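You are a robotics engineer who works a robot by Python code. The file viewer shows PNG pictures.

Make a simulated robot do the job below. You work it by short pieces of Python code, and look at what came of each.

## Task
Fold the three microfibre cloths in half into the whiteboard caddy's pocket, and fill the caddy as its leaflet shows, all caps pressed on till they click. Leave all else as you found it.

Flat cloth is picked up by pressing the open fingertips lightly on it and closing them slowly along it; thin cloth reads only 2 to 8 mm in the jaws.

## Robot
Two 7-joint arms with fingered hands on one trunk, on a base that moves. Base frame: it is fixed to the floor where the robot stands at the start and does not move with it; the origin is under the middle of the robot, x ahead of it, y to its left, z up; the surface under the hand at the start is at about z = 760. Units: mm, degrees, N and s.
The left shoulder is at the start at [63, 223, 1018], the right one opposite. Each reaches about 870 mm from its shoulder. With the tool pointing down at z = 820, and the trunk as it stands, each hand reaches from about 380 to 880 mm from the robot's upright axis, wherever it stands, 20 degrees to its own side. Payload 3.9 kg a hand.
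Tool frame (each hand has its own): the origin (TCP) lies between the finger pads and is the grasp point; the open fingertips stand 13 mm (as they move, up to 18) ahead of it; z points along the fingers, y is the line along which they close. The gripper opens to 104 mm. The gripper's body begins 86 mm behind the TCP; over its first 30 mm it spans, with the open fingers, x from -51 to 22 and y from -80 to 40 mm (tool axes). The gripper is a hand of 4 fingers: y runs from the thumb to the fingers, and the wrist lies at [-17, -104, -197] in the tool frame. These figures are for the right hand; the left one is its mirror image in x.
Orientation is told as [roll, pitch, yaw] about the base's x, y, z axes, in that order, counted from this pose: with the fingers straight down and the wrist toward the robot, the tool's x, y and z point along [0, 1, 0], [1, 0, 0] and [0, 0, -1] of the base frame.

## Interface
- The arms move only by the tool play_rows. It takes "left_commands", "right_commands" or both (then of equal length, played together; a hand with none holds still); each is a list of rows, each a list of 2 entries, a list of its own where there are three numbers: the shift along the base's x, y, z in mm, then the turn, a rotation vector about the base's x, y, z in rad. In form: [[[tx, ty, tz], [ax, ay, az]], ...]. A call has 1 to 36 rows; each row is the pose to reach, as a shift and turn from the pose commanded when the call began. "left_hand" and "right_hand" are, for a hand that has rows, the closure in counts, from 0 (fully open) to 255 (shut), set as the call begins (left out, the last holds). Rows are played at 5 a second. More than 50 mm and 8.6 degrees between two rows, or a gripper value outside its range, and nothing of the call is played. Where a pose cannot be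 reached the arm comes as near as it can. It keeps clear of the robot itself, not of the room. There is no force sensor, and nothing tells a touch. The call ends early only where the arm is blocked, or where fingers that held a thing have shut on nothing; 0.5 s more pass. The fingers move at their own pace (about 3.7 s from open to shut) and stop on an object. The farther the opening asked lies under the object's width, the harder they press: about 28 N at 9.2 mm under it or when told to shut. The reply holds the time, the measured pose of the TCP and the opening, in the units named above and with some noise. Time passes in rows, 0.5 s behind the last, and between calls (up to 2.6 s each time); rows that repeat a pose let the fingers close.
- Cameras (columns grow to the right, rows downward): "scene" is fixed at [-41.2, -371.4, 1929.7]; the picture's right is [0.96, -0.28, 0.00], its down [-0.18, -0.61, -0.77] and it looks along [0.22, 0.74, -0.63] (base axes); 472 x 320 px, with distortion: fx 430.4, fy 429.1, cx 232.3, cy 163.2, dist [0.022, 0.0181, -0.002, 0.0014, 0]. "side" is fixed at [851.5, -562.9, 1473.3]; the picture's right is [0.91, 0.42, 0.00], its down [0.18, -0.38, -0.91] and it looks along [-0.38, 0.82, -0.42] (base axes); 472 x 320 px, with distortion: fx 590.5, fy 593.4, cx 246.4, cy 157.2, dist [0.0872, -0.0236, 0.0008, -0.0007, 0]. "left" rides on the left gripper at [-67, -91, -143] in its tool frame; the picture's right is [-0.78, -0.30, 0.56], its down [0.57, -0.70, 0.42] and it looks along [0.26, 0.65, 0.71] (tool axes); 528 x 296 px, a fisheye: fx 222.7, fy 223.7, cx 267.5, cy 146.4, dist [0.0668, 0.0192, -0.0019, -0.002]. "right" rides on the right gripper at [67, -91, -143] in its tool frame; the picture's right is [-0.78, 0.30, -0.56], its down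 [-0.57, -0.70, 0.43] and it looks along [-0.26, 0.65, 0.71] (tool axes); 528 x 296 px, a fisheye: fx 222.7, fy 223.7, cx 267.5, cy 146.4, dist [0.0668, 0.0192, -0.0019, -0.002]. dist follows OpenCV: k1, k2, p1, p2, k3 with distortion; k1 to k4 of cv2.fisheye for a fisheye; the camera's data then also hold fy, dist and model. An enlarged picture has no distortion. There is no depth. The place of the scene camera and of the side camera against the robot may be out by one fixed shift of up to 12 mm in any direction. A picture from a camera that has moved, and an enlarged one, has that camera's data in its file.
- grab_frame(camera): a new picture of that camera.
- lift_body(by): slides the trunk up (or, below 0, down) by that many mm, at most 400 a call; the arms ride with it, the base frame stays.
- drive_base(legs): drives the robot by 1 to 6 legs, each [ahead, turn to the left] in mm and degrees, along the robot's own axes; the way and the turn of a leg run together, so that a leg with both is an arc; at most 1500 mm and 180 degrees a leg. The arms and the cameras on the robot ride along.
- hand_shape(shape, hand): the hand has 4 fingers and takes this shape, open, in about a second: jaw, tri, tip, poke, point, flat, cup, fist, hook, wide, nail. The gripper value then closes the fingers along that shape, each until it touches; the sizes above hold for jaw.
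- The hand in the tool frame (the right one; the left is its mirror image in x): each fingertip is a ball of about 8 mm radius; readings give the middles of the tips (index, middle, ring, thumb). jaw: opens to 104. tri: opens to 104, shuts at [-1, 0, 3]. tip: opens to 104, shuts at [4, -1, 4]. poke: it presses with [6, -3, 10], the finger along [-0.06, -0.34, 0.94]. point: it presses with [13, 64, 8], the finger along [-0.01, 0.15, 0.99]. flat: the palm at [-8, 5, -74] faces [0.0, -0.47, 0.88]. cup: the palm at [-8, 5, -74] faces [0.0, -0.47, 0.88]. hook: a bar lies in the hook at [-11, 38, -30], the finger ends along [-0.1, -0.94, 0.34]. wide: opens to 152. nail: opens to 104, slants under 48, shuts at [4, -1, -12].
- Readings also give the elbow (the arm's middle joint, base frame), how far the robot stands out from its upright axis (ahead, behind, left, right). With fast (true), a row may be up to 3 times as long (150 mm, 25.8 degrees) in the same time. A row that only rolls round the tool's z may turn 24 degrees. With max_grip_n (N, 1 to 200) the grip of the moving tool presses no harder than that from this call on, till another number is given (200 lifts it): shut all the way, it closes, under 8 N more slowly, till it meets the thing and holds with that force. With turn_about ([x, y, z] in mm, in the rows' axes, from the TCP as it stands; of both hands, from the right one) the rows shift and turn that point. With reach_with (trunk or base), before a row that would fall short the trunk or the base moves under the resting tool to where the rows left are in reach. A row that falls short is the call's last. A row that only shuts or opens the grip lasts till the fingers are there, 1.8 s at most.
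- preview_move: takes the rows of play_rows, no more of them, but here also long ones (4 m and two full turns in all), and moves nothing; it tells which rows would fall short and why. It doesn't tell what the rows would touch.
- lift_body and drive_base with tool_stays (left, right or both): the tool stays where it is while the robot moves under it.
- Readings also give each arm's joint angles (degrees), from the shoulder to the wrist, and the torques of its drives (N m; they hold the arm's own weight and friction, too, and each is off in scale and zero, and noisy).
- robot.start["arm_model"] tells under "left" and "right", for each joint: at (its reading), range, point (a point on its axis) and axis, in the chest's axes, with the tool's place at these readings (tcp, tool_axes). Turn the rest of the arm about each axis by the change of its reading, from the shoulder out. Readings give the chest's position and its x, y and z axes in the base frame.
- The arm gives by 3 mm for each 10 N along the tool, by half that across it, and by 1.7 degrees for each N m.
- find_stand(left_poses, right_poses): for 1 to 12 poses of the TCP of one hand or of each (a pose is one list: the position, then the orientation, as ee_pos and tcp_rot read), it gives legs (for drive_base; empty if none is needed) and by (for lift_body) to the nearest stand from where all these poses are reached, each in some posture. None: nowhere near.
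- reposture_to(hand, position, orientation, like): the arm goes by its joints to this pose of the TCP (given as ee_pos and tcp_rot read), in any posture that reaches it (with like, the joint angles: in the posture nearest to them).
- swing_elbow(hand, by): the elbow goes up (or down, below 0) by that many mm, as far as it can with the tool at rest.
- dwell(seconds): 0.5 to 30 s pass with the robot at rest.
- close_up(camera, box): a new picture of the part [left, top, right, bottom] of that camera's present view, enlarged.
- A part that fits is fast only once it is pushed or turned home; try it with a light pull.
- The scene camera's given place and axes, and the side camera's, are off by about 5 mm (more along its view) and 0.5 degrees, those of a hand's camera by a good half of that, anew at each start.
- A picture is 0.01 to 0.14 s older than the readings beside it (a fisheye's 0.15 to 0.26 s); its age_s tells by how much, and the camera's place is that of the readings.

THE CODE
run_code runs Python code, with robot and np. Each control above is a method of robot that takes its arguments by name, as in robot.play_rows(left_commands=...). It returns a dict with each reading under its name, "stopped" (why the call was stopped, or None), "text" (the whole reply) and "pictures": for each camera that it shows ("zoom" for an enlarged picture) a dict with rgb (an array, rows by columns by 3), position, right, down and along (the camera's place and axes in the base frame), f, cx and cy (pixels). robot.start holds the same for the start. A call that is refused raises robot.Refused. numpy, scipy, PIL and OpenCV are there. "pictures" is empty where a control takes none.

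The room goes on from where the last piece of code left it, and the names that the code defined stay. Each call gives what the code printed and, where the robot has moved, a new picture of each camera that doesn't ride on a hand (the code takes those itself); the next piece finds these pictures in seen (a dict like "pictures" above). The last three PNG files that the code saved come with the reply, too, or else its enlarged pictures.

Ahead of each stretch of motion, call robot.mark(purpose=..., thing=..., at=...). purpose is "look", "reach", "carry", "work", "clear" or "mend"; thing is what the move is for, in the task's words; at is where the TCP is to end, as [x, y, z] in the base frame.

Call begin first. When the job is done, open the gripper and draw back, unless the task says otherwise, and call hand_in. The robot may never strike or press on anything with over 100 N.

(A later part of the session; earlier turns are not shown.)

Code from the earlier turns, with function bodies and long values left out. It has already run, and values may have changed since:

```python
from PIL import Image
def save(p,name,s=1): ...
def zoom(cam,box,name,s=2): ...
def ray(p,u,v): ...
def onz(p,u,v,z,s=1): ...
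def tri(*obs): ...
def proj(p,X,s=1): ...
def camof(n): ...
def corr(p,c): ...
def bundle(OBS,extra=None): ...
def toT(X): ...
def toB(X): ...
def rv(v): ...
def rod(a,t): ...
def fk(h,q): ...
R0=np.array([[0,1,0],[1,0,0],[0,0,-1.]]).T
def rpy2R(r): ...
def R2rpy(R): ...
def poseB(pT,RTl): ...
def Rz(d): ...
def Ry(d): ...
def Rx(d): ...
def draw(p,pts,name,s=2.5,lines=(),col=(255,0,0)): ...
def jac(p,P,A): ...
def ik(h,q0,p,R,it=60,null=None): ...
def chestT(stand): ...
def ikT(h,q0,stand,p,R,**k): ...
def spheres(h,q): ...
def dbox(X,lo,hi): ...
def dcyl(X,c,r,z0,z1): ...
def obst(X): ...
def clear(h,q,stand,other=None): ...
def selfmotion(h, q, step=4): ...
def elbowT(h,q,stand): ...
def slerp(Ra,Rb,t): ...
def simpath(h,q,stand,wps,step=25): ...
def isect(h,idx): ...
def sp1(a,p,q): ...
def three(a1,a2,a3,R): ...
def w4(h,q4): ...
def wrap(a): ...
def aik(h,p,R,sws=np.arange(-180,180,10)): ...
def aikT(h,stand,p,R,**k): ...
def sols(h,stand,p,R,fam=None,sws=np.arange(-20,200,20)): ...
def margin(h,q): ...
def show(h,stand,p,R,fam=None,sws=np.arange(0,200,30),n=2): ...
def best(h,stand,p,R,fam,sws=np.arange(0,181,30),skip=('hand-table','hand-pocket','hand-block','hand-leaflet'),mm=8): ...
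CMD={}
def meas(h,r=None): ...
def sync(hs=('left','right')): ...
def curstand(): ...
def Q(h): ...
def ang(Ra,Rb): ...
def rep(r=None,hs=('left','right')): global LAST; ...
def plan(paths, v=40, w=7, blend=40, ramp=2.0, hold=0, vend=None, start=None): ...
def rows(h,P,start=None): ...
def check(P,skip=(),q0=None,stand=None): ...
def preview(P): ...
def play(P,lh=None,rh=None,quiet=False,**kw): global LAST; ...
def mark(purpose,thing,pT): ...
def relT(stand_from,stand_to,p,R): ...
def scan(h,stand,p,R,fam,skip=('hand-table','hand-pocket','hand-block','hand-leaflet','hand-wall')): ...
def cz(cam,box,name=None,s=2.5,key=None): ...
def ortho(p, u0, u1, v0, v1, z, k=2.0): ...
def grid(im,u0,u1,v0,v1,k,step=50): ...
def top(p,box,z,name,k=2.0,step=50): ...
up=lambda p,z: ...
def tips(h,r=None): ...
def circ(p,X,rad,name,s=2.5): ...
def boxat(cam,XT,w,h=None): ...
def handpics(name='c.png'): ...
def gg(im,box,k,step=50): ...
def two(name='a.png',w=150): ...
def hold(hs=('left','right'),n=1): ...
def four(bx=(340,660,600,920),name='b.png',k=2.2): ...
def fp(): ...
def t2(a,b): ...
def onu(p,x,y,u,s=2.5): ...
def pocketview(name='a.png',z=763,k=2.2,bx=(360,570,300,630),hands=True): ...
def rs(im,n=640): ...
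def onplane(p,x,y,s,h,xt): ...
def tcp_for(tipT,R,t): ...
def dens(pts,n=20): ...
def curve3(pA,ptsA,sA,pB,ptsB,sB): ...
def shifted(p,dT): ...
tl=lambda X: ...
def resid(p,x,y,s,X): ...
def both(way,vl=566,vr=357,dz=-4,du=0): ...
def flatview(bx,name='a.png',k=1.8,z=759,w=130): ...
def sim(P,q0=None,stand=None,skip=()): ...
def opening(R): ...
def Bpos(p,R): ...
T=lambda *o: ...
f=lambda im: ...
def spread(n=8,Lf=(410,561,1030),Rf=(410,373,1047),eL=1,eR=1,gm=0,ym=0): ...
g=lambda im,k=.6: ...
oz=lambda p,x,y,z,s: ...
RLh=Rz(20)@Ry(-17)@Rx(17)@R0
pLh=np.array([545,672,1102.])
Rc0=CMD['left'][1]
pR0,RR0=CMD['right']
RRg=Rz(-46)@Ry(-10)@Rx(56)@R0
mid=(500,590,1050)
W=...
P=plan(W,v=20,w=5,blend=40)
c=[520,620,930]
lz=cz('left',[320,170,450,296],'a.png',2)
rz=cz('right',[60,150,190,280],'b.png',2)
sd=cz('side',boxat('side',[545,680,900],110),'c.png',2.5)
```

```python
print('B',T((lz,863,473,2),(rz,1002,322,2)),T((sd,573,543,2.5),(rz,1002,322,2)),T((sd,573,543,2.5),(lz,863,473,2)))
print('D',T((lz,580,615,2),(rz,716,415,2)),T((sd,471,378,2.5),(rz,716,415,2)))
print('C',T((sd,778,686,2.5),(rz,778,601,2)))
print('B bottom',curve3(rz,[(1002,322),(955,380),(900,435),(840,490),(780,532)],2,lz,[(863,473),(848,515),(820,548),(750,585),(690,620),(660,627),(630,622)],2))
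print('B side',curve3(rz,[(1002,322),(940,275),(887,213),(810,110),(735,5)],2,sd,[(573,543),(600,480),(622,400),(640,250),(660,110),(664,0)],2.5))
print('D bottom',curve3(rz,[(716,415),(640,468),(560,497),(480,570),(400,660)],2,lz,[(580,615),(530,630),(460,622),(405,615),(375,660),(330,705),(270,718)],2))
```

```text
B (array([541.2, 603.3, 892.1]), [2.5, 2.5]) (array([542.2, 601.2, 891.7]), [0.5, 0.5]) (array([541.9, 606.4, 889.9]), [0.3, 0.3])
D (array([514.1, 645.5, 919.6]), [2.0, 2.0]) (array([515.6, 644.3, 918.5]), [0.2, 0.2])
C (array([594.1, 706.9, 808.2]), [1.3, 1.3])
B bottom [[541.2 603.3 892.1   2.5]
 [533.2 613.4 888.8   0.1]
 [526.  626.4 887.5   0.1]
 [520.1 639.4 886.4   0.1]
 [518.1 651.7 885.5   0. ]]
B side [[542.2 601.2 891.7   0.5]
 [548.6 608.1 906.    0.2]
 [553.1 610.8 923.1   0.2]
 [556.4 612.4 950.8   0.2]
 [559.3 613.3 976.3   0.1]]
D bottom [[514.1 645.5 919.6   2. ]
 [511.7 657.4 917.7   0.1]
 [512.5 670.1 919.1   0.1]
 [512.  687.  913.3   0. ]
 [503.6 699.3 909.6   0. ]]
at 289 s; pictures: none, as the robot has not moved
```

```python
pL0,RL0=CMD['left']; B0=np.array([542,602,891.5])
for dy,dp,yr in[(-40,(0,0,0),-28),(-50,(0,0,0),-33),(-45,(0,-30,0),-30),(-55,(10,-20,0),-35)]:
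    pL=pL0+dp; RL=Rz(dy)@RL0; B=pL+Rz(dy)@(B0-pL0)
    RR=Rz(yr)@Ry(-10)@Rx(60)@R0
    az=np.radians(122+dy); G=B+16*np.array([np.cos(az),np.sin(az),0])+Rz(dy)@np.array([9,6,0])+[0,0,23]-RR[:,2]*3-[3,4,0]
    a2=(az+np.radians(yr+84))/2; pre=G-45*np.array([np.cos(a2),np.sin(a2),0])
    print(dy,B.round(0),G.round(0),pre.round(0))
    P=plan({'left':[(pL,RL)],'right':[(pre,RR)]},v=25,w=5); q=check(P)
    check(plan({'left':[(pL,RL)],'right':[(G,RR)]},start={'left':(pL,RL),'right':(pre,RR)}),q0=q)
```

```text
-40 [498. 620. 892.] [506. 629. 916.] [490. 587. 916.]
  sim left rows 10 err 0.0 margin 19 q [ 64.  51. -41. 108.  50. -67.  20.] el [ 107.  836. 1098.] [(71, 'elbow-jug', 9), (85, 'cap-ofore', 0), (93, 'elbow-disp', 9), (116, 'cam-ofore', 5)]
  sim right rows 10 err 0.1 margin 10 q [ 109.   31. -115.  110. -154.   81.   14.] el [ 368.  276. 1248.] [(85, 'fore-ocap', 0), (116, 'fore-ocam', 5), (129, 'hand-pocket', 8), (139, 'wrist-chest', 0)]
  sim left rows 3 err 0.0 margin 36 q [ 64.  51. -41. 108.  50. -67.  20.] el [ 107.  836. 1098.] [(71, 'elbow-jug', 0), (93, 'elbow-disp', 0), (110, 'cam-ofore', 2), (244, 'elbow-chest', 0)]
  sim right rows 3 err 0.0 margin 10 q [ 107.   26. -113.  100. -152.   77.   10.] el [ 364.  297. 1235.] [(110, 'fore-ocam', 2), (129, 'hand-pocket', 0), (136, 'hand-block', 2), (158, 'hand-table', 0)]
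-50 [489. 629. 892.] [500. 635. 916.] [479. 596. 916.]
  sim left rows 12 err 0.0 margin 19 q [ 63.  52. -38. 106.  61. -62.   7.] el [ 100.  841. 1099.] [(64, 'elbow-jug', 11), (85, 'cap-ofore', 0), (90, 'elbow-disp', 10), (115, 'cam-ofore', 6)]
  sim right rows 12 err 0.1 margin 15 q [ 108.   27. -112.  107. -149.   87.   14.] el [ 364.  296. 1238.] [(85, 'fore-ocap', 0), (115, 'fore-ocam', 6), (129, 'hand-pocket', 10), (139, 'wrist-chest', 0)]
  sim left rows 3 err 0.0 margin 38 q [ 63.  52. -38. 106.  61. -62.   7.] el [ 100.  841. 1099.] [(64, 'elbow-jug', 0), (90, 'elbow-disp', 0), (118, 'cam-ofore', 2), (247, 'elbow-chest', 0)]
  sim right rows 3 err 0.0 margin 15 q [ 106.   23. -110.   97. -148.   82.    9.] el [ 360.  313. 1225.] [(118, 'fore-ocam', 2), (129, 'hand-pocket', 0), (143, 'hand-block', 2), (158, 'hand-table', 0)]
-45 [493. 595. 892.] [503. 602. 916.] [484. 561. 916.]
  sim left rows 11 err 0.0 margin 19 q [ 65.  49. -41. 108.  52. -66.  18.] el [ 116.  830. 1097.] [(78, 'elbow-jug', 10), (85, 'cap-ofore', 0), (97, 'elbow-disp', 9), (112, 'cam-ofore', 5)]
  sim right rows 11 err 0.0 margin 10 q [ 109.   33. -116.  115. -154.   84.   16.] el [ 369.  267. 1253.] [(85, 'fore-ocap', 0), (112, 'fore-ocam', 5), (129, 'hand-pocket', 9), (138, 'wrist-chest', 0)]
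  sim left rows 3 err 0.0 margin 36 q [ 65.  49. -41. 108.  52. -66.  18.] el [ 116.  830. 1097.] [(78, 'elbow-jug', 0), (97, 'elbow-disp', 0), (109, 'cam-ofore', 2), (241, 'elbow-chest', 0)]
  sim right rows 3 err 0.0 margin 11 q [ 108.   29. -114.  105. -152.   80.   12.] el [ 367.  286. 1241.] [(109, 'fore-ocam', 2), (129, 'hand-pocket', 0), (139, 'hand-block', 2), (158, 'hand-table', 0)]
-55 [496. 614. 892.] [508. 619. 916.] [484. 581. 916.]
  sim left rows 13 err 0.0 margin 19 q [ 65.  50. -39. 103.  65. -61.   2.] el [ 112.  833. 1101.] [(75, 'elbow-jug', 11), (84, 'cap-ofore', 0), (97, 'elbow-disp', 10), (113, 'cam-ofore', 6)]
  sim right rows 13 err 0.1 margin 15 q [ 108.   28. -113.  108. -149.   88.   14.] el [ 366.  290. 1240.] [(84, 'fore-ocap', 0), (113, 'fore-ocam', 6), (129, 'hand-pocket', 11), (139, 'wrist-chest', 0)]
  sim left rows 3 err 0.0 margin 41 q [ 65.  50. -39. 103.  65. -61.   2.] el [ 112.  833. 1101.] [(75, 'elbow-jug', 0), (97, 'elbow-disp', 0), (121, 'cam-ofore', 2), (243, 'elbow-chest', 0)]
  sim right rows 3 err 0.0 margin 16 q [ 106.   24. -111.   98. -148.   83.   10.] el [ 363.  306. 1228.] [(121, 'fore-ocam', 2), (129, 'hand-pocket', 0), (140, 'hand-block', 2), (158, 'hand-table', 0)]
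at 289 s; pictures: none, as the robot has not moved
```

```python
dy,dp,yr=-55,(15,-10,0),-35
pL=pL0+dp; RL=Rz(dy)@RL0; B=pL+Rz(dy)@(B0-pL0); RR=Rz(yr)@Ry(-10)@Rx(60)@R0
az=np.radians(122+dy); G=B+16*np.array([np.cos(az),np.sin(az),0])+Rz(dy)@np.array([9,6,0])+[0,0,23]-RR[:,2]*3-[3,4,0]
a2=(az+np.radians(yr+84))/2; pre=G-55*np.array([np.cos(a2),np.sin(a2),0]); print(B,G,pre)
P=plan({'left':[(pL,RL)],'right':[(pre,RR)]},v=25,w=5.5)
if preview(P):
    mark('reach','pink cloth',pre); play(P)
```

```text
[500.9 624.3 891.5] [512.6 629.1 916. ] [483.4 582.5 916. ]
  preview: every row is in reach
t 291.6 stopped: None stand [ -56.7  361.    21.1 1132.1]
  NOTE ["left joints allow a turn about the tool's z of: [100.0, -110.0]", "right joints allow a turn about the tool's z of: [290.0, -50.0]"]
  left [ 560.5  661.9 1103.2] rpy [ 17.3 -17.1 -35.3] err [ 0.5 -0.1  1.2] 0.4 w 0.0 q [ 65.  50. -39. 101.  66. -60.  -0.] el [ 113.  832. 1103.] [(75, 'elbow-jug'), (98, 'elbow-disp')]
  right [483.4 581.2 915.7] rpy [ 59.8 -10.  -35.1] err [ 0.  -1.3 -0.3] 0.2 w 38.1 q [ 108.   28. -112.  108. -148.   88.   14.] el [ 365.  290. 1240.] [(130, 'hand-pocket'), (151, 'cam-ocam')]
at 292 s; pictures: scene, side
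```

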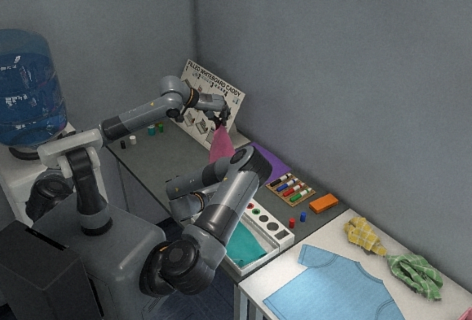

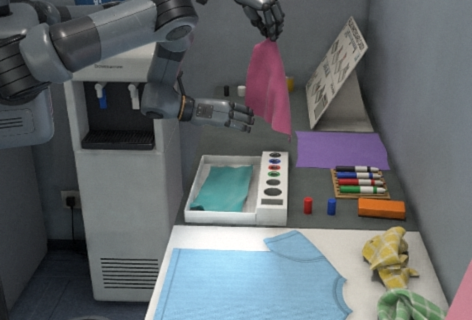

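```python
lz=cz('left',boxat('left',B+[-5,-10,10],130,130),'a.png',2); rz=cz('right',boxat('right',B+[-5,-10,15],150,150),'b.png',2)
sd=cz('side',boxat('side',B+[-10,-10,30],120),'c.png',2.5)
```

```text
at 293 s; pictures: a.png, b.png, c.png
```

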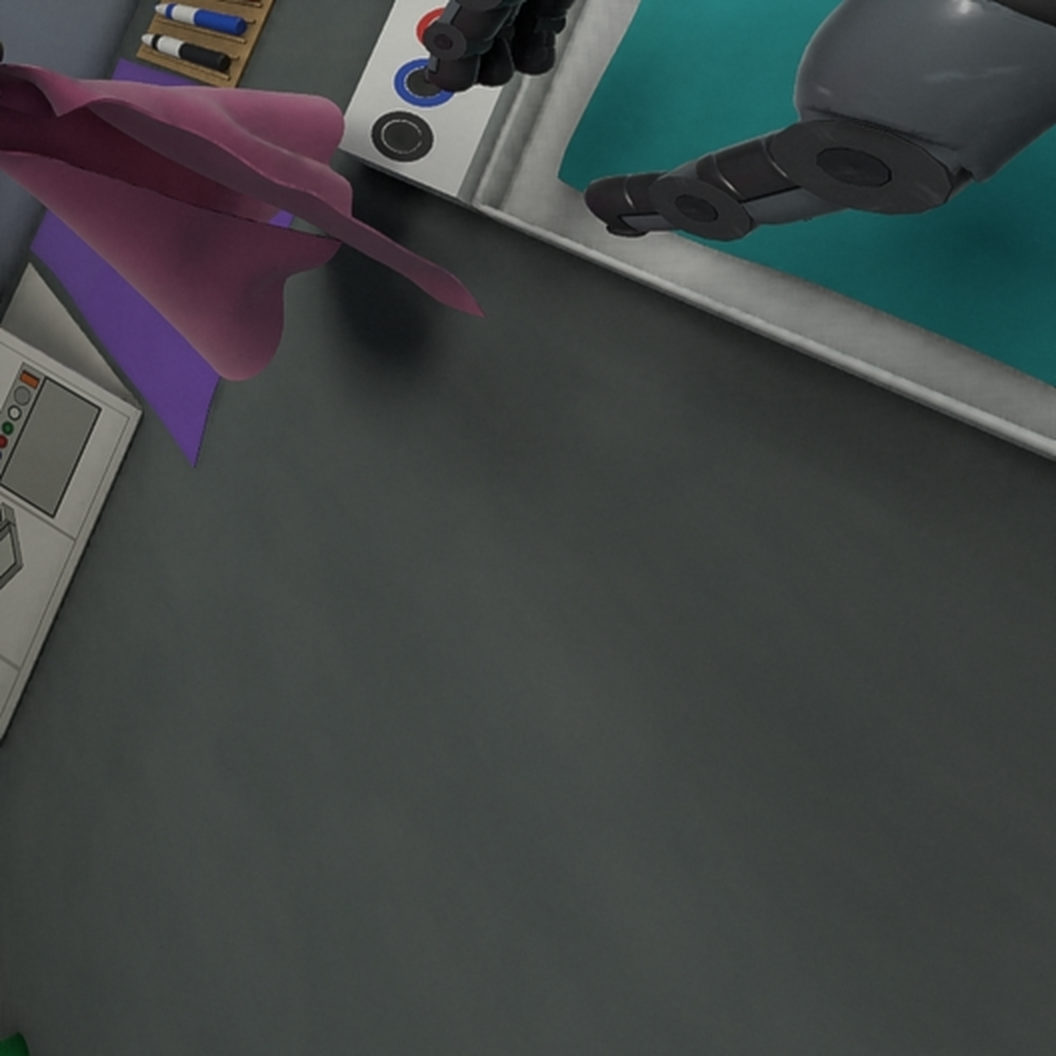

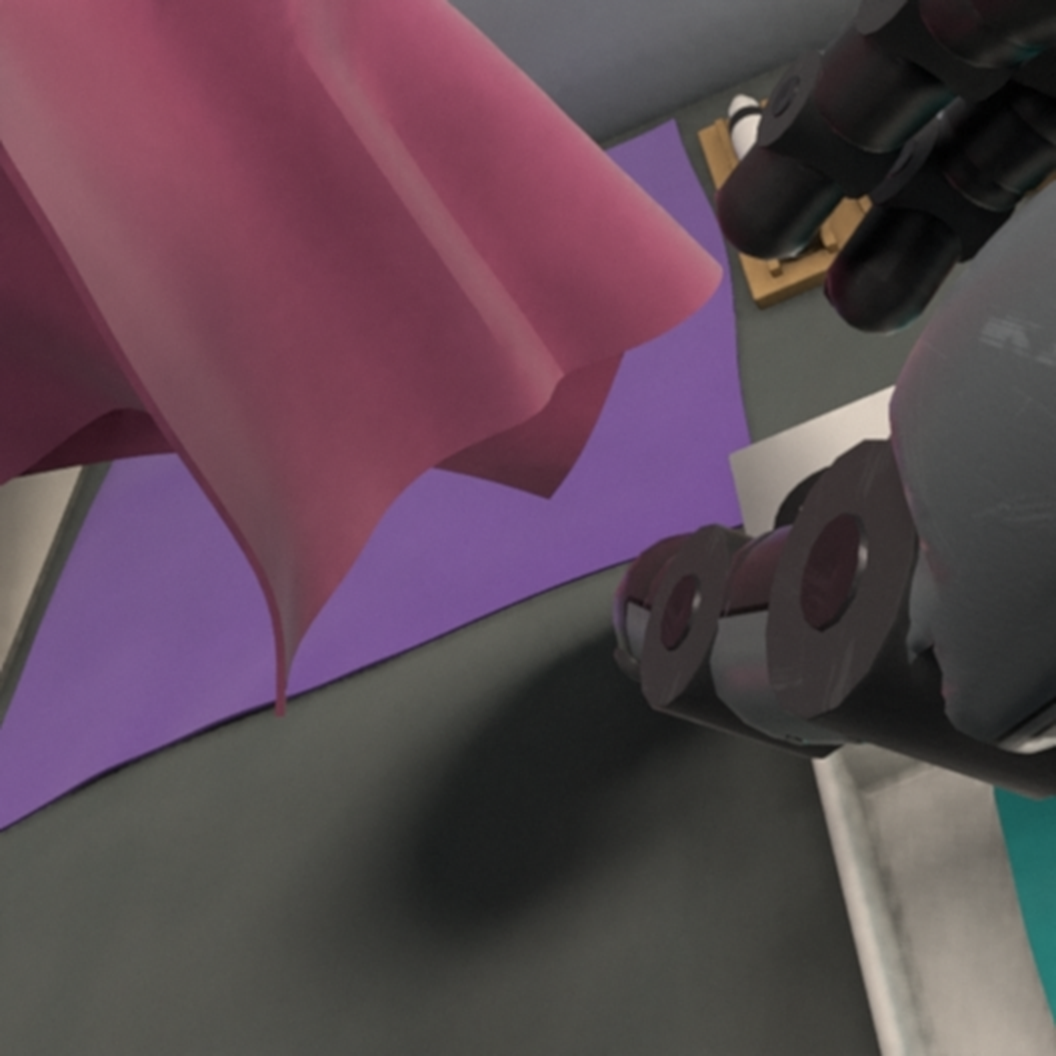

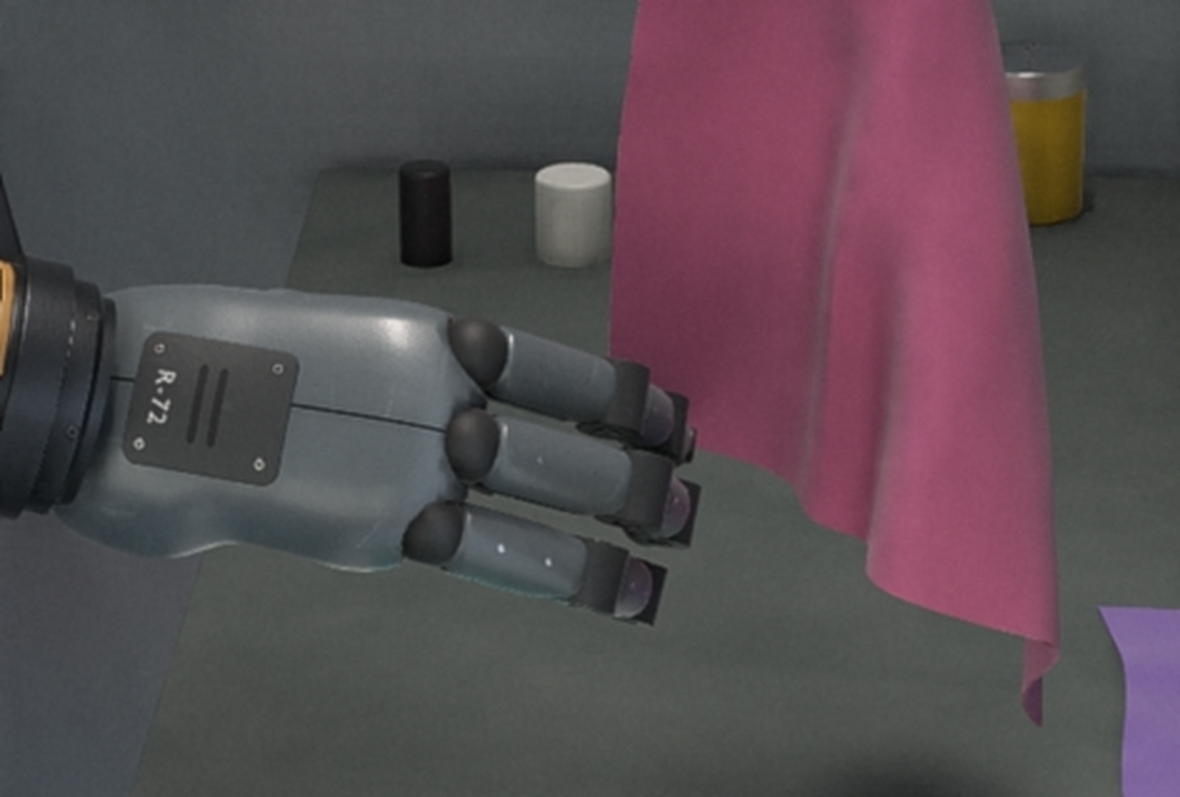

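```python
print('B',T((lz,484,316,2),(rz,281,715,2)))
print('bottom',curve3(rz,[(281,715),(293,660),(325,600),(385,515),(435,467),(540,412)],2,sd,[(600,440),(695,452),(740,461),(780,475),(800,495),(808,518),(865,540)],2.5))
print('bottom',curve3(rz,[(281,715),(293,660),(325,600),(385,515),(435,467),(540,412)],2,lz,[(484,316),(455,278),(400,245),(352,218),(350,185)],2))
print('side',curve3(rz,[(281,715),(270,610),(245,545),(175,445),(90,295),(0,150)],2,sd,[(612,400),(610,300),(613,200),(622,120),(638,0)],2.5))
print('side',curve3(rz,[(281,715),(270,610),(245,545),(175,445),(90,295),(0,150)],2,lz,[(484,316),(445,305),(400,272),(300,215),(240,195),(170,165),(90,110)],2))
for t in tips('right'): print(toT(t).round(1),'left px',(proj(lz,t)[0]+.5)*2,'right px',(proj(rz,t)[0]+.5)*2)
```

```text
B (array([489.9, 663.8, 892.4]), [2.1, 2.1])
bottom [[492.  667.5 889.1   0.1]
 [503.8 668.  887.4   0.1]
 [513.3 663.3 888.1   0.1]
 [525.  652.8 890.2   0. ]
 [526.  641.7 894.4   0. ]
 [512.5 618.4 905.9   0. ]]
bottom [[489.9 663.8 892.4   2.1]
 [491.2 660.7 898.2   0.1]
 [498.1 655.4 900.3   0. ]
 [524.6 652.6 890.4   0.1]
 [551.5 651.4 876.2   0.1]
 [562.2 634.5 869.4   2.8]]
side [[491.3 667.  896.4   5.2]
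 [494.5 660.6 905.3   0.2]
 [494.2 657.6 917.8   0.2]
 [494.2 656.9 936.8   0.2]
 [495.1 654.4 960.6   0.2]
 [497.2 653.7 980.9   0. ]]
side [[489.9 663.8 892.4   2.1]
 [502.5 665.2 899.2   0. ]
 [504.8 663.4 910.1   0. ]
 [501.8 661.1 932.1   0.1]
 [504.6 659.4 956.3   0. ]
 [505.8 658.  978.4   0.1]]
[509.8 572.1 925.8] left px [469.5  62.2] right px [778.2 199.8]
[505.9 563.  909.4] left px [506.5  59.3] right px [876.  275.4]
[501.  548.9 892.6] left px [549.6  46.6] right px [1002.6  339.8]
[461.8 599.7 908.9] left px [646.6 194.1] right px [693.6 591. ]
at 293 s; pictures: none, as the robot has not moved
```

```python
pL0,RL0=CMD['left']; B0=np.array([493,660,892.]); dy=35
pL=pL0+[0,5,0]; RL=Rz(dy)@RL0; B=pL+Rz(dy)@(B0-pL0); RR=Rz(-46)@Ry(-10)@Rx(62)@R0
az=np.radians(-10+dy); G=B+16*np.array([np.cos(az),np.sin(az),0])+[0,0,24]-RR[:,2]*3-[3,3,0]
pre=G-45*np.array([np.cos(np.radians(38)),np.sin(np.radians(38)),0]); print(B,G,pre)
P=plan({'left':[(pL,RL)],'right':[(pre,RR)]},v=20,w=4.5); check(P)
if preview(P):
    mark('reach','pink cloth',pre); play(P)
```

```text
[506.3 626.9 892. ] [515.7 629.  917.4] [480.2 601.3 917.4]
  sim left rows 10 err 0.0 margin 35 q [ 70.  44. -48. 103.  35. -80.  40.] el [ 144.  808. 1106.] [(75, 'elbow-jug', 0), (78, 'cap-ofore', 9), (98, 'cam-ofore', 6), (98, 'elbow-disp', 0)]
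  sim right rows 10 err 0.0 margin 16 q [ 105.   20. -108.   97. -143.   97.   14.] el [ 356.  326. 1214.] [(78, 'fore-ocap', 9), (98, 'fore-ocam', 6), (127, 'hand-pocket', 7), (148, 'cam-ocam', 0)]
  preview: every row is in reach
t 295.0 stopped: None stand [ -56.6  361.    21.1 1131.2]
  NOTE ["left joints allow a turn about the tool's z of: [120.0, -140.0]", "right joints allow a turn about the tool's z of: [280.0, -60.0]"]
  left [ 560.3  667.5 1102.2] rpy [ 17.  -17.3  -0.1] err [0.3 0.5 0.2] 0.3 w 0.0 q [ 70.  43. -48. 103.  34. -80.  40.] el [ 144.  808. 1104.] [(73, 'cap-ofore'), (108, 'elbow-jug')]
  right [480.3 599.9 917.4] rpy [ 61.7  -9.9 -45.9] err [ 0.1 -1.5  0. ] 0.3 w 38.1 q [ 108.   19. -110.   97. -139.   95.   16.] el [ 349.  333. 1225.] [(73, 'fore-ocap'), (127, 'hand-pocket')]
at 295 s; pictures: scene, side
```

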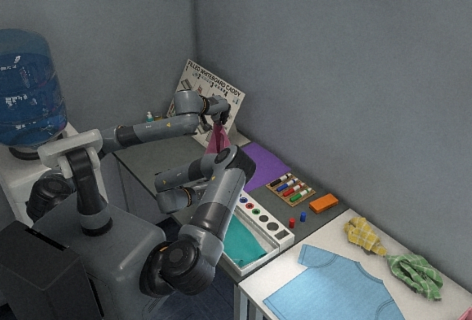

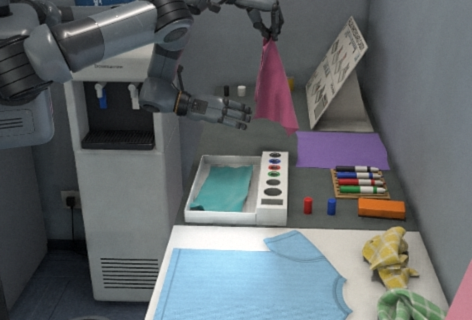

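```python
lz=cz('left',boxat('left',B+[-5,-10,10],110,110),'a.png',2); rz=cz('right',boxat('right',B+[-5,-10,15],150,150),'b.png',2)
sd=cz('side',boxat('side',B+[-10,-10,30],120),'c.png',2.5)
```

```text
at 296 s; pictures: a.png, b.png, c.png
```

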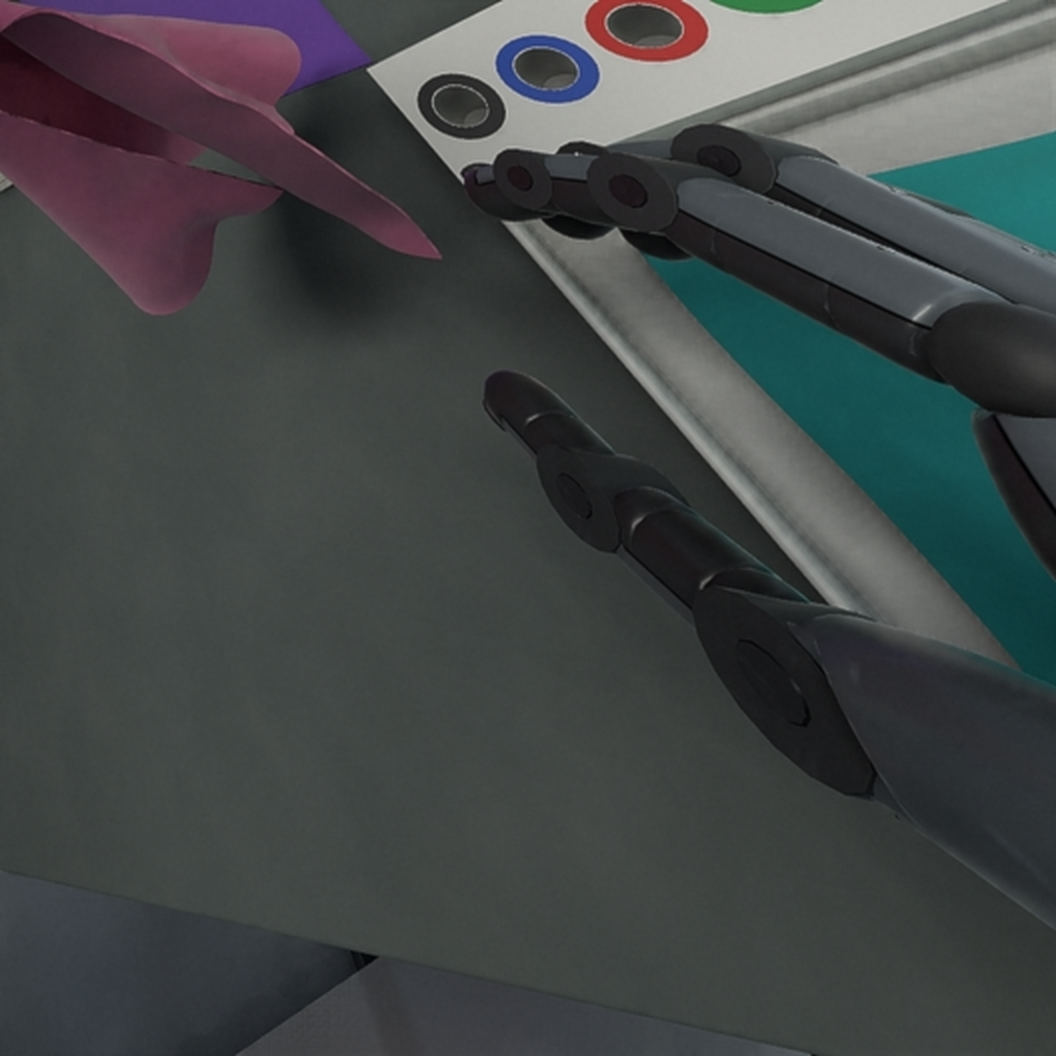

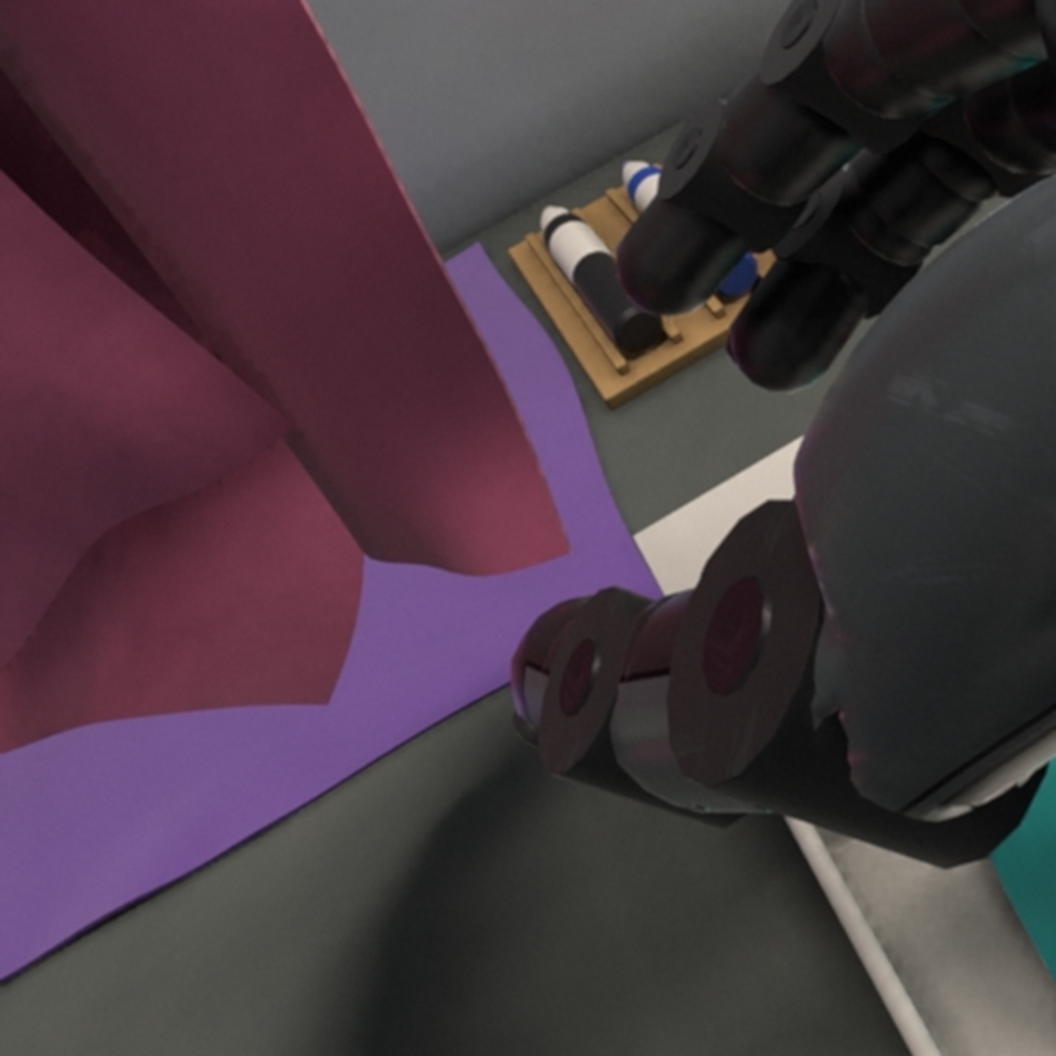

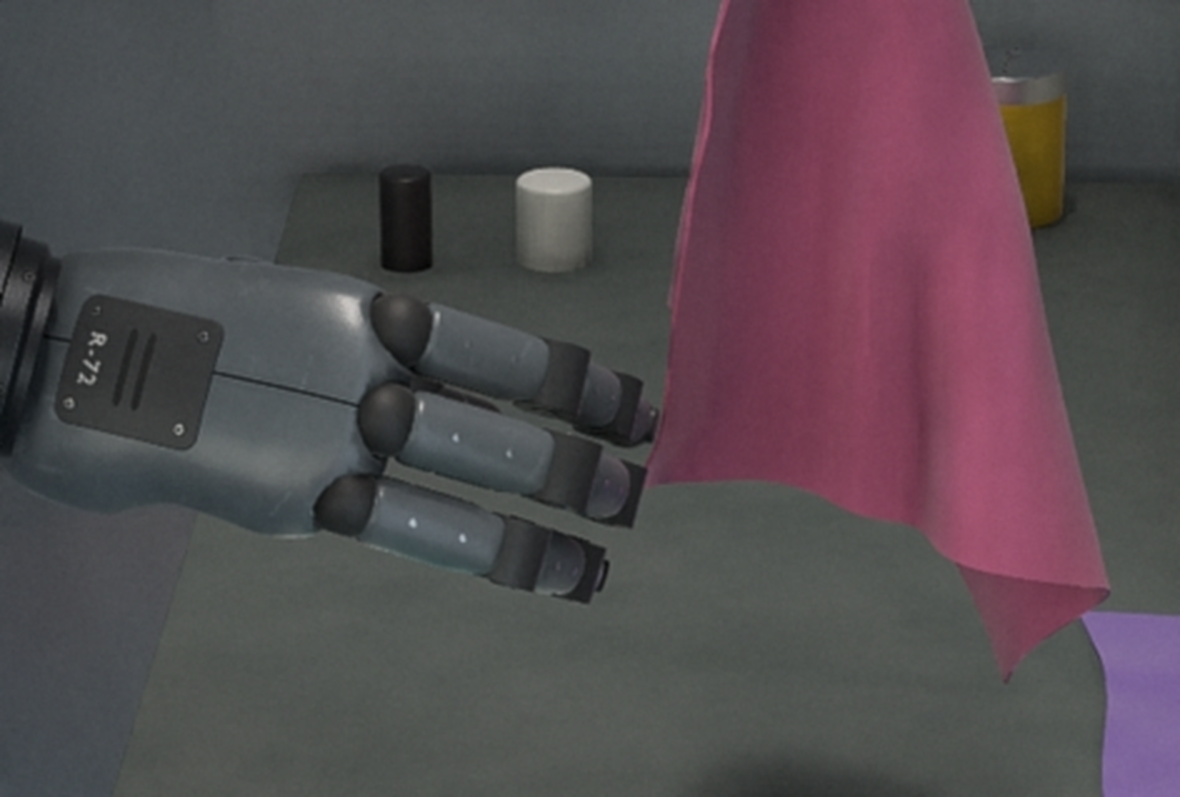

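```python
sds=shifted(sd,(-4,-8,0)); lzs=shifted(lz,(-2,-8,-2))
print('B',T((lzs,442,258,2),(rz,569,552,2)),T((sds,643,487,2.5),(rz,569,552,2)))
print('side',curve3(rz,[(569,552),(540,465),(500,375),(440,260),(385,150)],2,sds,[(643,487),(660,440),(668,390),(675,300),(688,200)],2.5))
print('bottom',curve3(rz,[(569,552),(520,570),(480,576),(420,564),(368,556)],2,sds,[(643,487),(700,482),(760,481),(815,490),(860,510),(915,528)],2.5))
print(T((sds,760,481,2.5),(rz,420,564,2)))
```

```text
B (array([502.6, 619. , 892.9]), [1.1, 1.1]) (array([505.3, 620.3, 891.9]), [0.6, 0.6])
side [[505.3 620.3 891.9   0.6]
 [509.4 617.5 904.5   0.1]
 [512.2 616.2 920.    0. ]
 [513.8 615.6 940.2   0. ]
 [515.6 614.9 958.    0. ]]
bottom [[505.3 620.3 891.9   0.6]
 [509.2 628.  889.9   0.1]
 [515.2 634.1 888.2   0.1]
 [530.2 642.9 885.5   0.1]
 [546.6 651.8 880.7   0.1]]
(array([535.8, 644.1, 883.5]), [1.9, 1.9])
at 296 s; pictures: none, as the robot has not moved
```

```python
G=np.array([522,626,916.])
mark('reach','pink cloth',G); play(plan({'right':[(G,RR)]},v=14,w=6),quiet=True)
play(hold(('right',),3),rh=255,max_grip_n=14)
lz=cz('left',boxat('left',G+[0,0,30],110,110)); rz=cz('right',boxat('right',G,130,130))
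Image.fromarray(np.hstack([f(rz['rgb']),f(lz['rgb'])])).resize((1480,740),Image.LANCZOS).save('a.png')
```

```text
t 299.5 stopped: None stand [ -56.6  361.    21.1 1131.2]
  NOTE ["right joints allow a turn about the tool's z of: [330.0, -60.0]"]
  right [521.9 624.5 915.8] rpy [ 61.7  -9.9 -45.9] err [-0.1 -1.5 -0.2] 0.3 w 0.0 q [ 106.   17. -111.   87. -141.   89.   11.] el [ 350.  337. 1214.] [(61, 'fore-ocap'), (126, 'hand-pocket')]
at 300 s; pictures: scene, side, a.png
```

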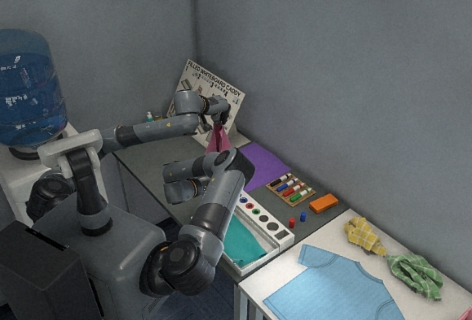

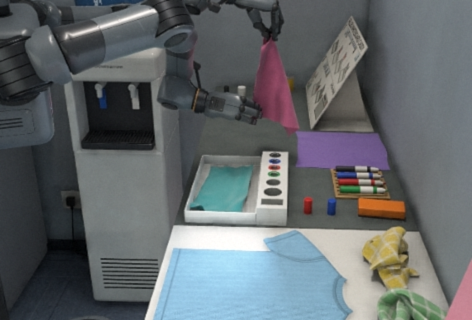

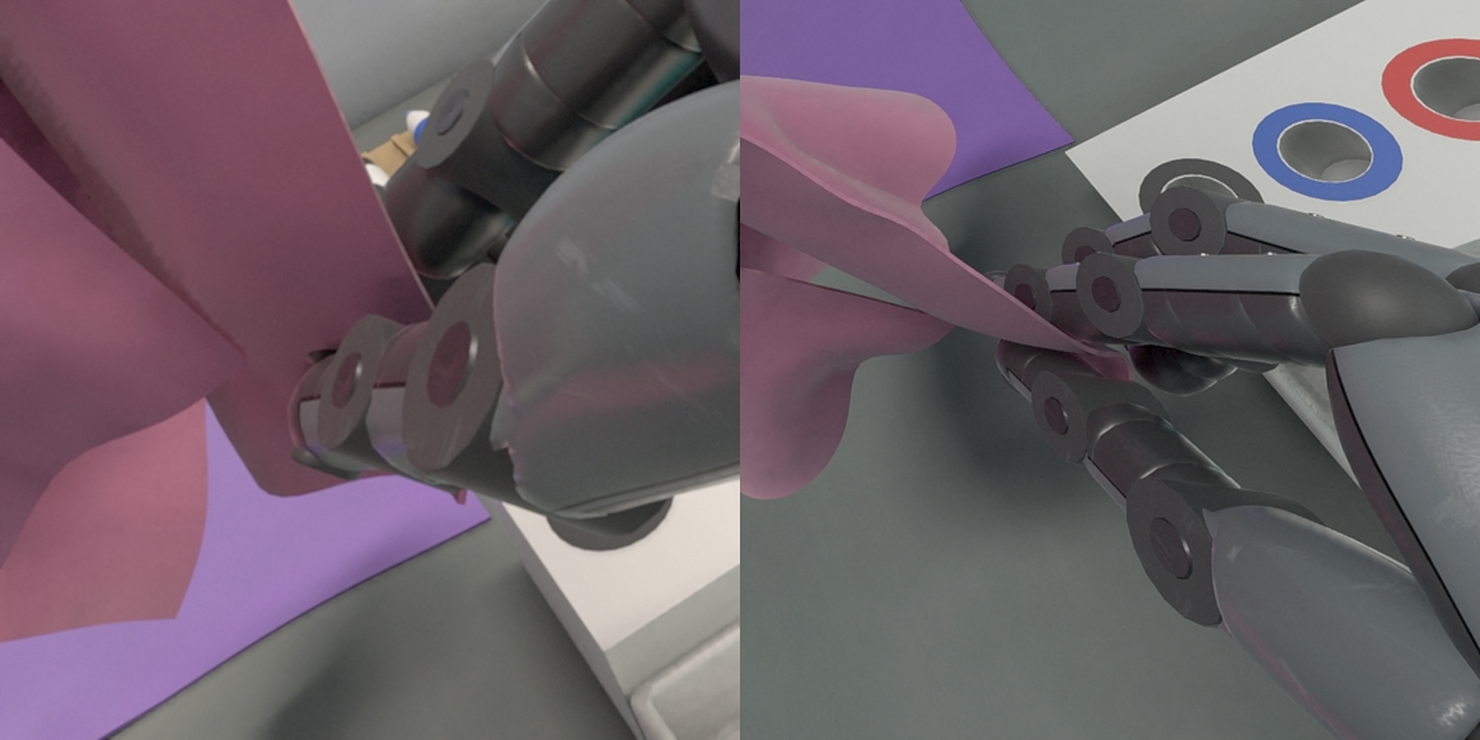

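```python
pL,RL=CMD['left']; pR,RR=CMD['right']
def swap(Rf,RRe,Lf,RLe,n=12,eL=1.3,eR=1.3,zm=1075):
    Lf=np.array(Lf,float);Rf=np.array(Rf,float); d0=pR-pL; d1=Rf-Lf; dm=np.array([0,-185.,0]); out={'left':[],'right':[]}
    def sl(a,b,t):
        na,nb=np.linalg.norm(a),np.linalg.norm(b); th=np.arccos(a@b/na/nb); return (np.sin((1-t)*th)*a/na+np.sin(t*th)*b/nb)/np.sin(th)
    m0=(pL+pR)/2; m1=(Lf+Rf)/2
    for t in np.linspace(0,1,n+1)[1:]:
        d=(sl(d0,dm,2*t) if t<.5 else sl(dm,d1,2*t-1))*np.interp(t,[0,.15,.85,1],[np.linalg.norm(d0),180,180,np.linalg.norm(d1)])
        m=m0+(m1-m0)*t; m[2]+=(zm-(m0[2]+m1[2])/2)*np.sin(np.pi*t)*.6
        out['left'].append((m-d/2,slerp(RL,RLe,1-(1-t)**eL))); out['right'].append((m+d/2,slerp(RR,RRe,t**eR if eR>=1 else 1-(1-t)**(1/eR))))
    return out
RRe=Rz(-18)@Ry(-3)@Rx(5)@R0; RLe=Rz(15)@Ry(-18)@Rx(-62)@R0
for eL,eR in[(1,1),(1.5,1),(1.5,.7),(1,.7)]:
    W=swap((468,410,1118),RRe,(485,468,944),RLe,eL=eL,eR=eR); P=plan(W,v=26,w=6); print(eL,eR); check(P)
for a,b in zip(W['left'],W['right']): print(a[0].round(0),b[0].round(0))
```

```text
1 1
  sim left rows 18 err 0.0 margin 24 q [ 17.  23. -38. 116.  28. -32.  61.] el [  4. 719. 878.] [(57, 'cam-ocam', 6), (58, 'elbow-disp', 8), (65, 'cap-ofore', 0), (68, 'elbow-jug', 7)]
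  sim right rows 18 err 0.0 margin 23 q [ 140.   72. -114.  111.  -88.   83.  -81.] el [ 281.   82. 1363.] [(57, 'cam-ocam', 6), (65, 'fore-ocap', 0), (69, 'cap-ocap', 4), (133, 'hand-pocket', 0)]
1.5 1
  sim left rows 18 err 0.0 margin 25 q [ 16.  21. -37. 117.  30. -34.  57.] el [  2. 707. 872.] [(58, 'elbow-disp', 7), (66, 'cap-ofore', 0), (68, 'elbow-jug', 6), (77, 'cam-ocam', 5)]
  sim right rows 18 err 0.0 margin 23 q [ 140.   72. -114.  111.  -88.   83.  -81.] el [ 281.   82. 1363.] [(66, 'fore-ocap', 0), (77, 'cam-ocam', 5), (80, 'cap-ocap', 3), (133, 'hand-pocket', 0)]
1.5 0.7
  sim left rows 18 err 0.0 margin 25 q [ 16.  21. -37. 117.  30. -34.  57.] el [  2. 707. 872.] [(58, 'elbow-disp', 7), (65, 'cap-ofore', 0), (68, 'elbow-jug', 6), (69, 'cam-ocam', 5)]
  sim right rows 18 err 0.1 margin 24 q [ 139.   72. -112.  111.  -88.   83.  -81.] el [ 283.   81. 1360.] [(65, 'fore-ocap', 0), (69, 'cam-ocam', 5), (71, 'cap-ocap', 3), (74, 'cap-ocam', 4)]
1 0.7
  sim left rows 18 err 0.0 margin 24 q [ 17.  23. -38. 116.  28. -32.  61.] el [  4. 719. 878.] [(48, 'cam-ocam', 6), (58, 'elbow-disp', 8), (61, 'cap-ocap', 4), (64, 'cap-ofore', 0)]
  sim right rows 18 err 0.1 margin 24 q [ 139.   72. -112.  111.  -88.   83.  -81.] el [ 283.   81. 1360.] [(48, 'cam-ocam', 6), (61, 'cap-ocap', 4), (64, 'fore-ocap', 0), (134, 'hand-pocket', 0)]
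[ 553.  669. 1102.] [519. 590. 937.]
[ 544.  667. 1099.] [516. 556. 960.]
[ 536.  665. 1093.] [514. 525. 982.]
[ 527.  658. 1083.] [ 512.  496. 1006.]
[ 518.  648. 1070.] [ 510.  472. 1030.]
[ 509.  633. 1053.] [ 509.  453. 1053.]
[ 505.  614. 1035.] [ 502.  437. 1072.]
[ 502.  590. 1016.] [ 494.  426. 1089.]
[498. 564. 996.] [ 488.  418. 1101.]
[494. 534. 978.] [ 481.  413. 1110.]
[490. 502. 960.] [ 474.  410. 1116.]
[485. 468. 944.] [ 468.  410. 1118.]
at 300 s; pictures: none, as the robot has not moved
```

```python
W=swap((468,410,1118),RRe,(485,468,944),RLe,eL=1.5,eR=1); P=plan(W,v=22,w=5.5)
if preview(P):
    mark('mend','pink cloth',(485,468,944)); play(P)
    p0=np.array([485,468,944.]); bk=np.array([-14,42,2.])
    mark('clear','pink cloth',p0+bk)
    play({'left':[(p0+bk*t,RLe) for t in(0,0,.05,.18,.4,.65,.88,1)]},lh=155)
```

```text
preview: every row is in reach
t 304.5 stopped: None stand [ -56.8  360.7   21.1 1132.4]
  NOTE ["left joints allow a turn about the tool's z of: [300.0, -70.0]", "right joints allow a turn about the tool's z of: [280.0, -70.0]"]
  left [485.1 468.4 945. ] rpy [-62.  -18.1  15.1] err [0.1 0.4 1. ] 0.1 w 0.0 q [ 16.  20. -37. 116.  30. -34.  57.] el [  2. 706. 873.] [(105, 'fore-chest'), (150, 'hand-pocket')]
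  right [ 468.4  408.9 1118. ] rpy [  4.9  -3.  -17.9] err [ 0.4 -1.1  0. ] 0.1 w 0.0 q [ 139.   72. -112.  111.  -89.   84.  -82.] el [ 284.   81. 1360.] [(194, 'hand-ocam'), (226, 'fore-chest')]
t 307.2 stopped: None stand [ -56.9  360.8   21.1 1132.4]
  NOTE ["left joints allow a turn about the tool's z of: [360.0, -130.0]"]
  left [471.2 510.4 946.7] rpy [-61.9 -18.1  15.2] err [0.2 0.4 0.7] 0.3 w 41.6 q [ 15.  28. -34. 120.  38. -32.  55.] el [-20. 741. 886.] [(132, 'fore-chest'), (146, 'elbow-disp')]
at 307 s; pictures: scene, side
```

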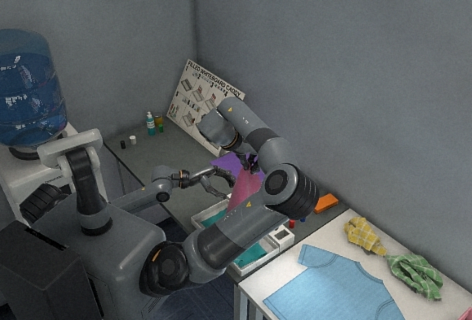

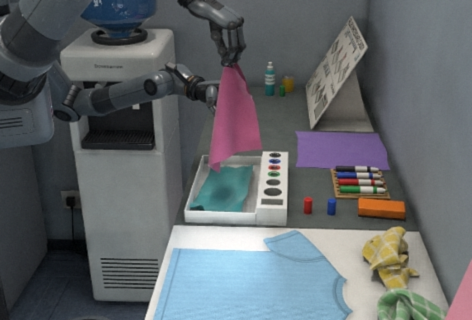

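```python
sd=cz('side',boxat('side',[470,430,950],260),'b.png',2.5)
sc=cz('scene',boxat('scene',[470,430,950],170),'a.png',2.5)
l,rr=handpics('c.png')
```

```text
at 309 s; pictures: b.png, a.png, c.png
```

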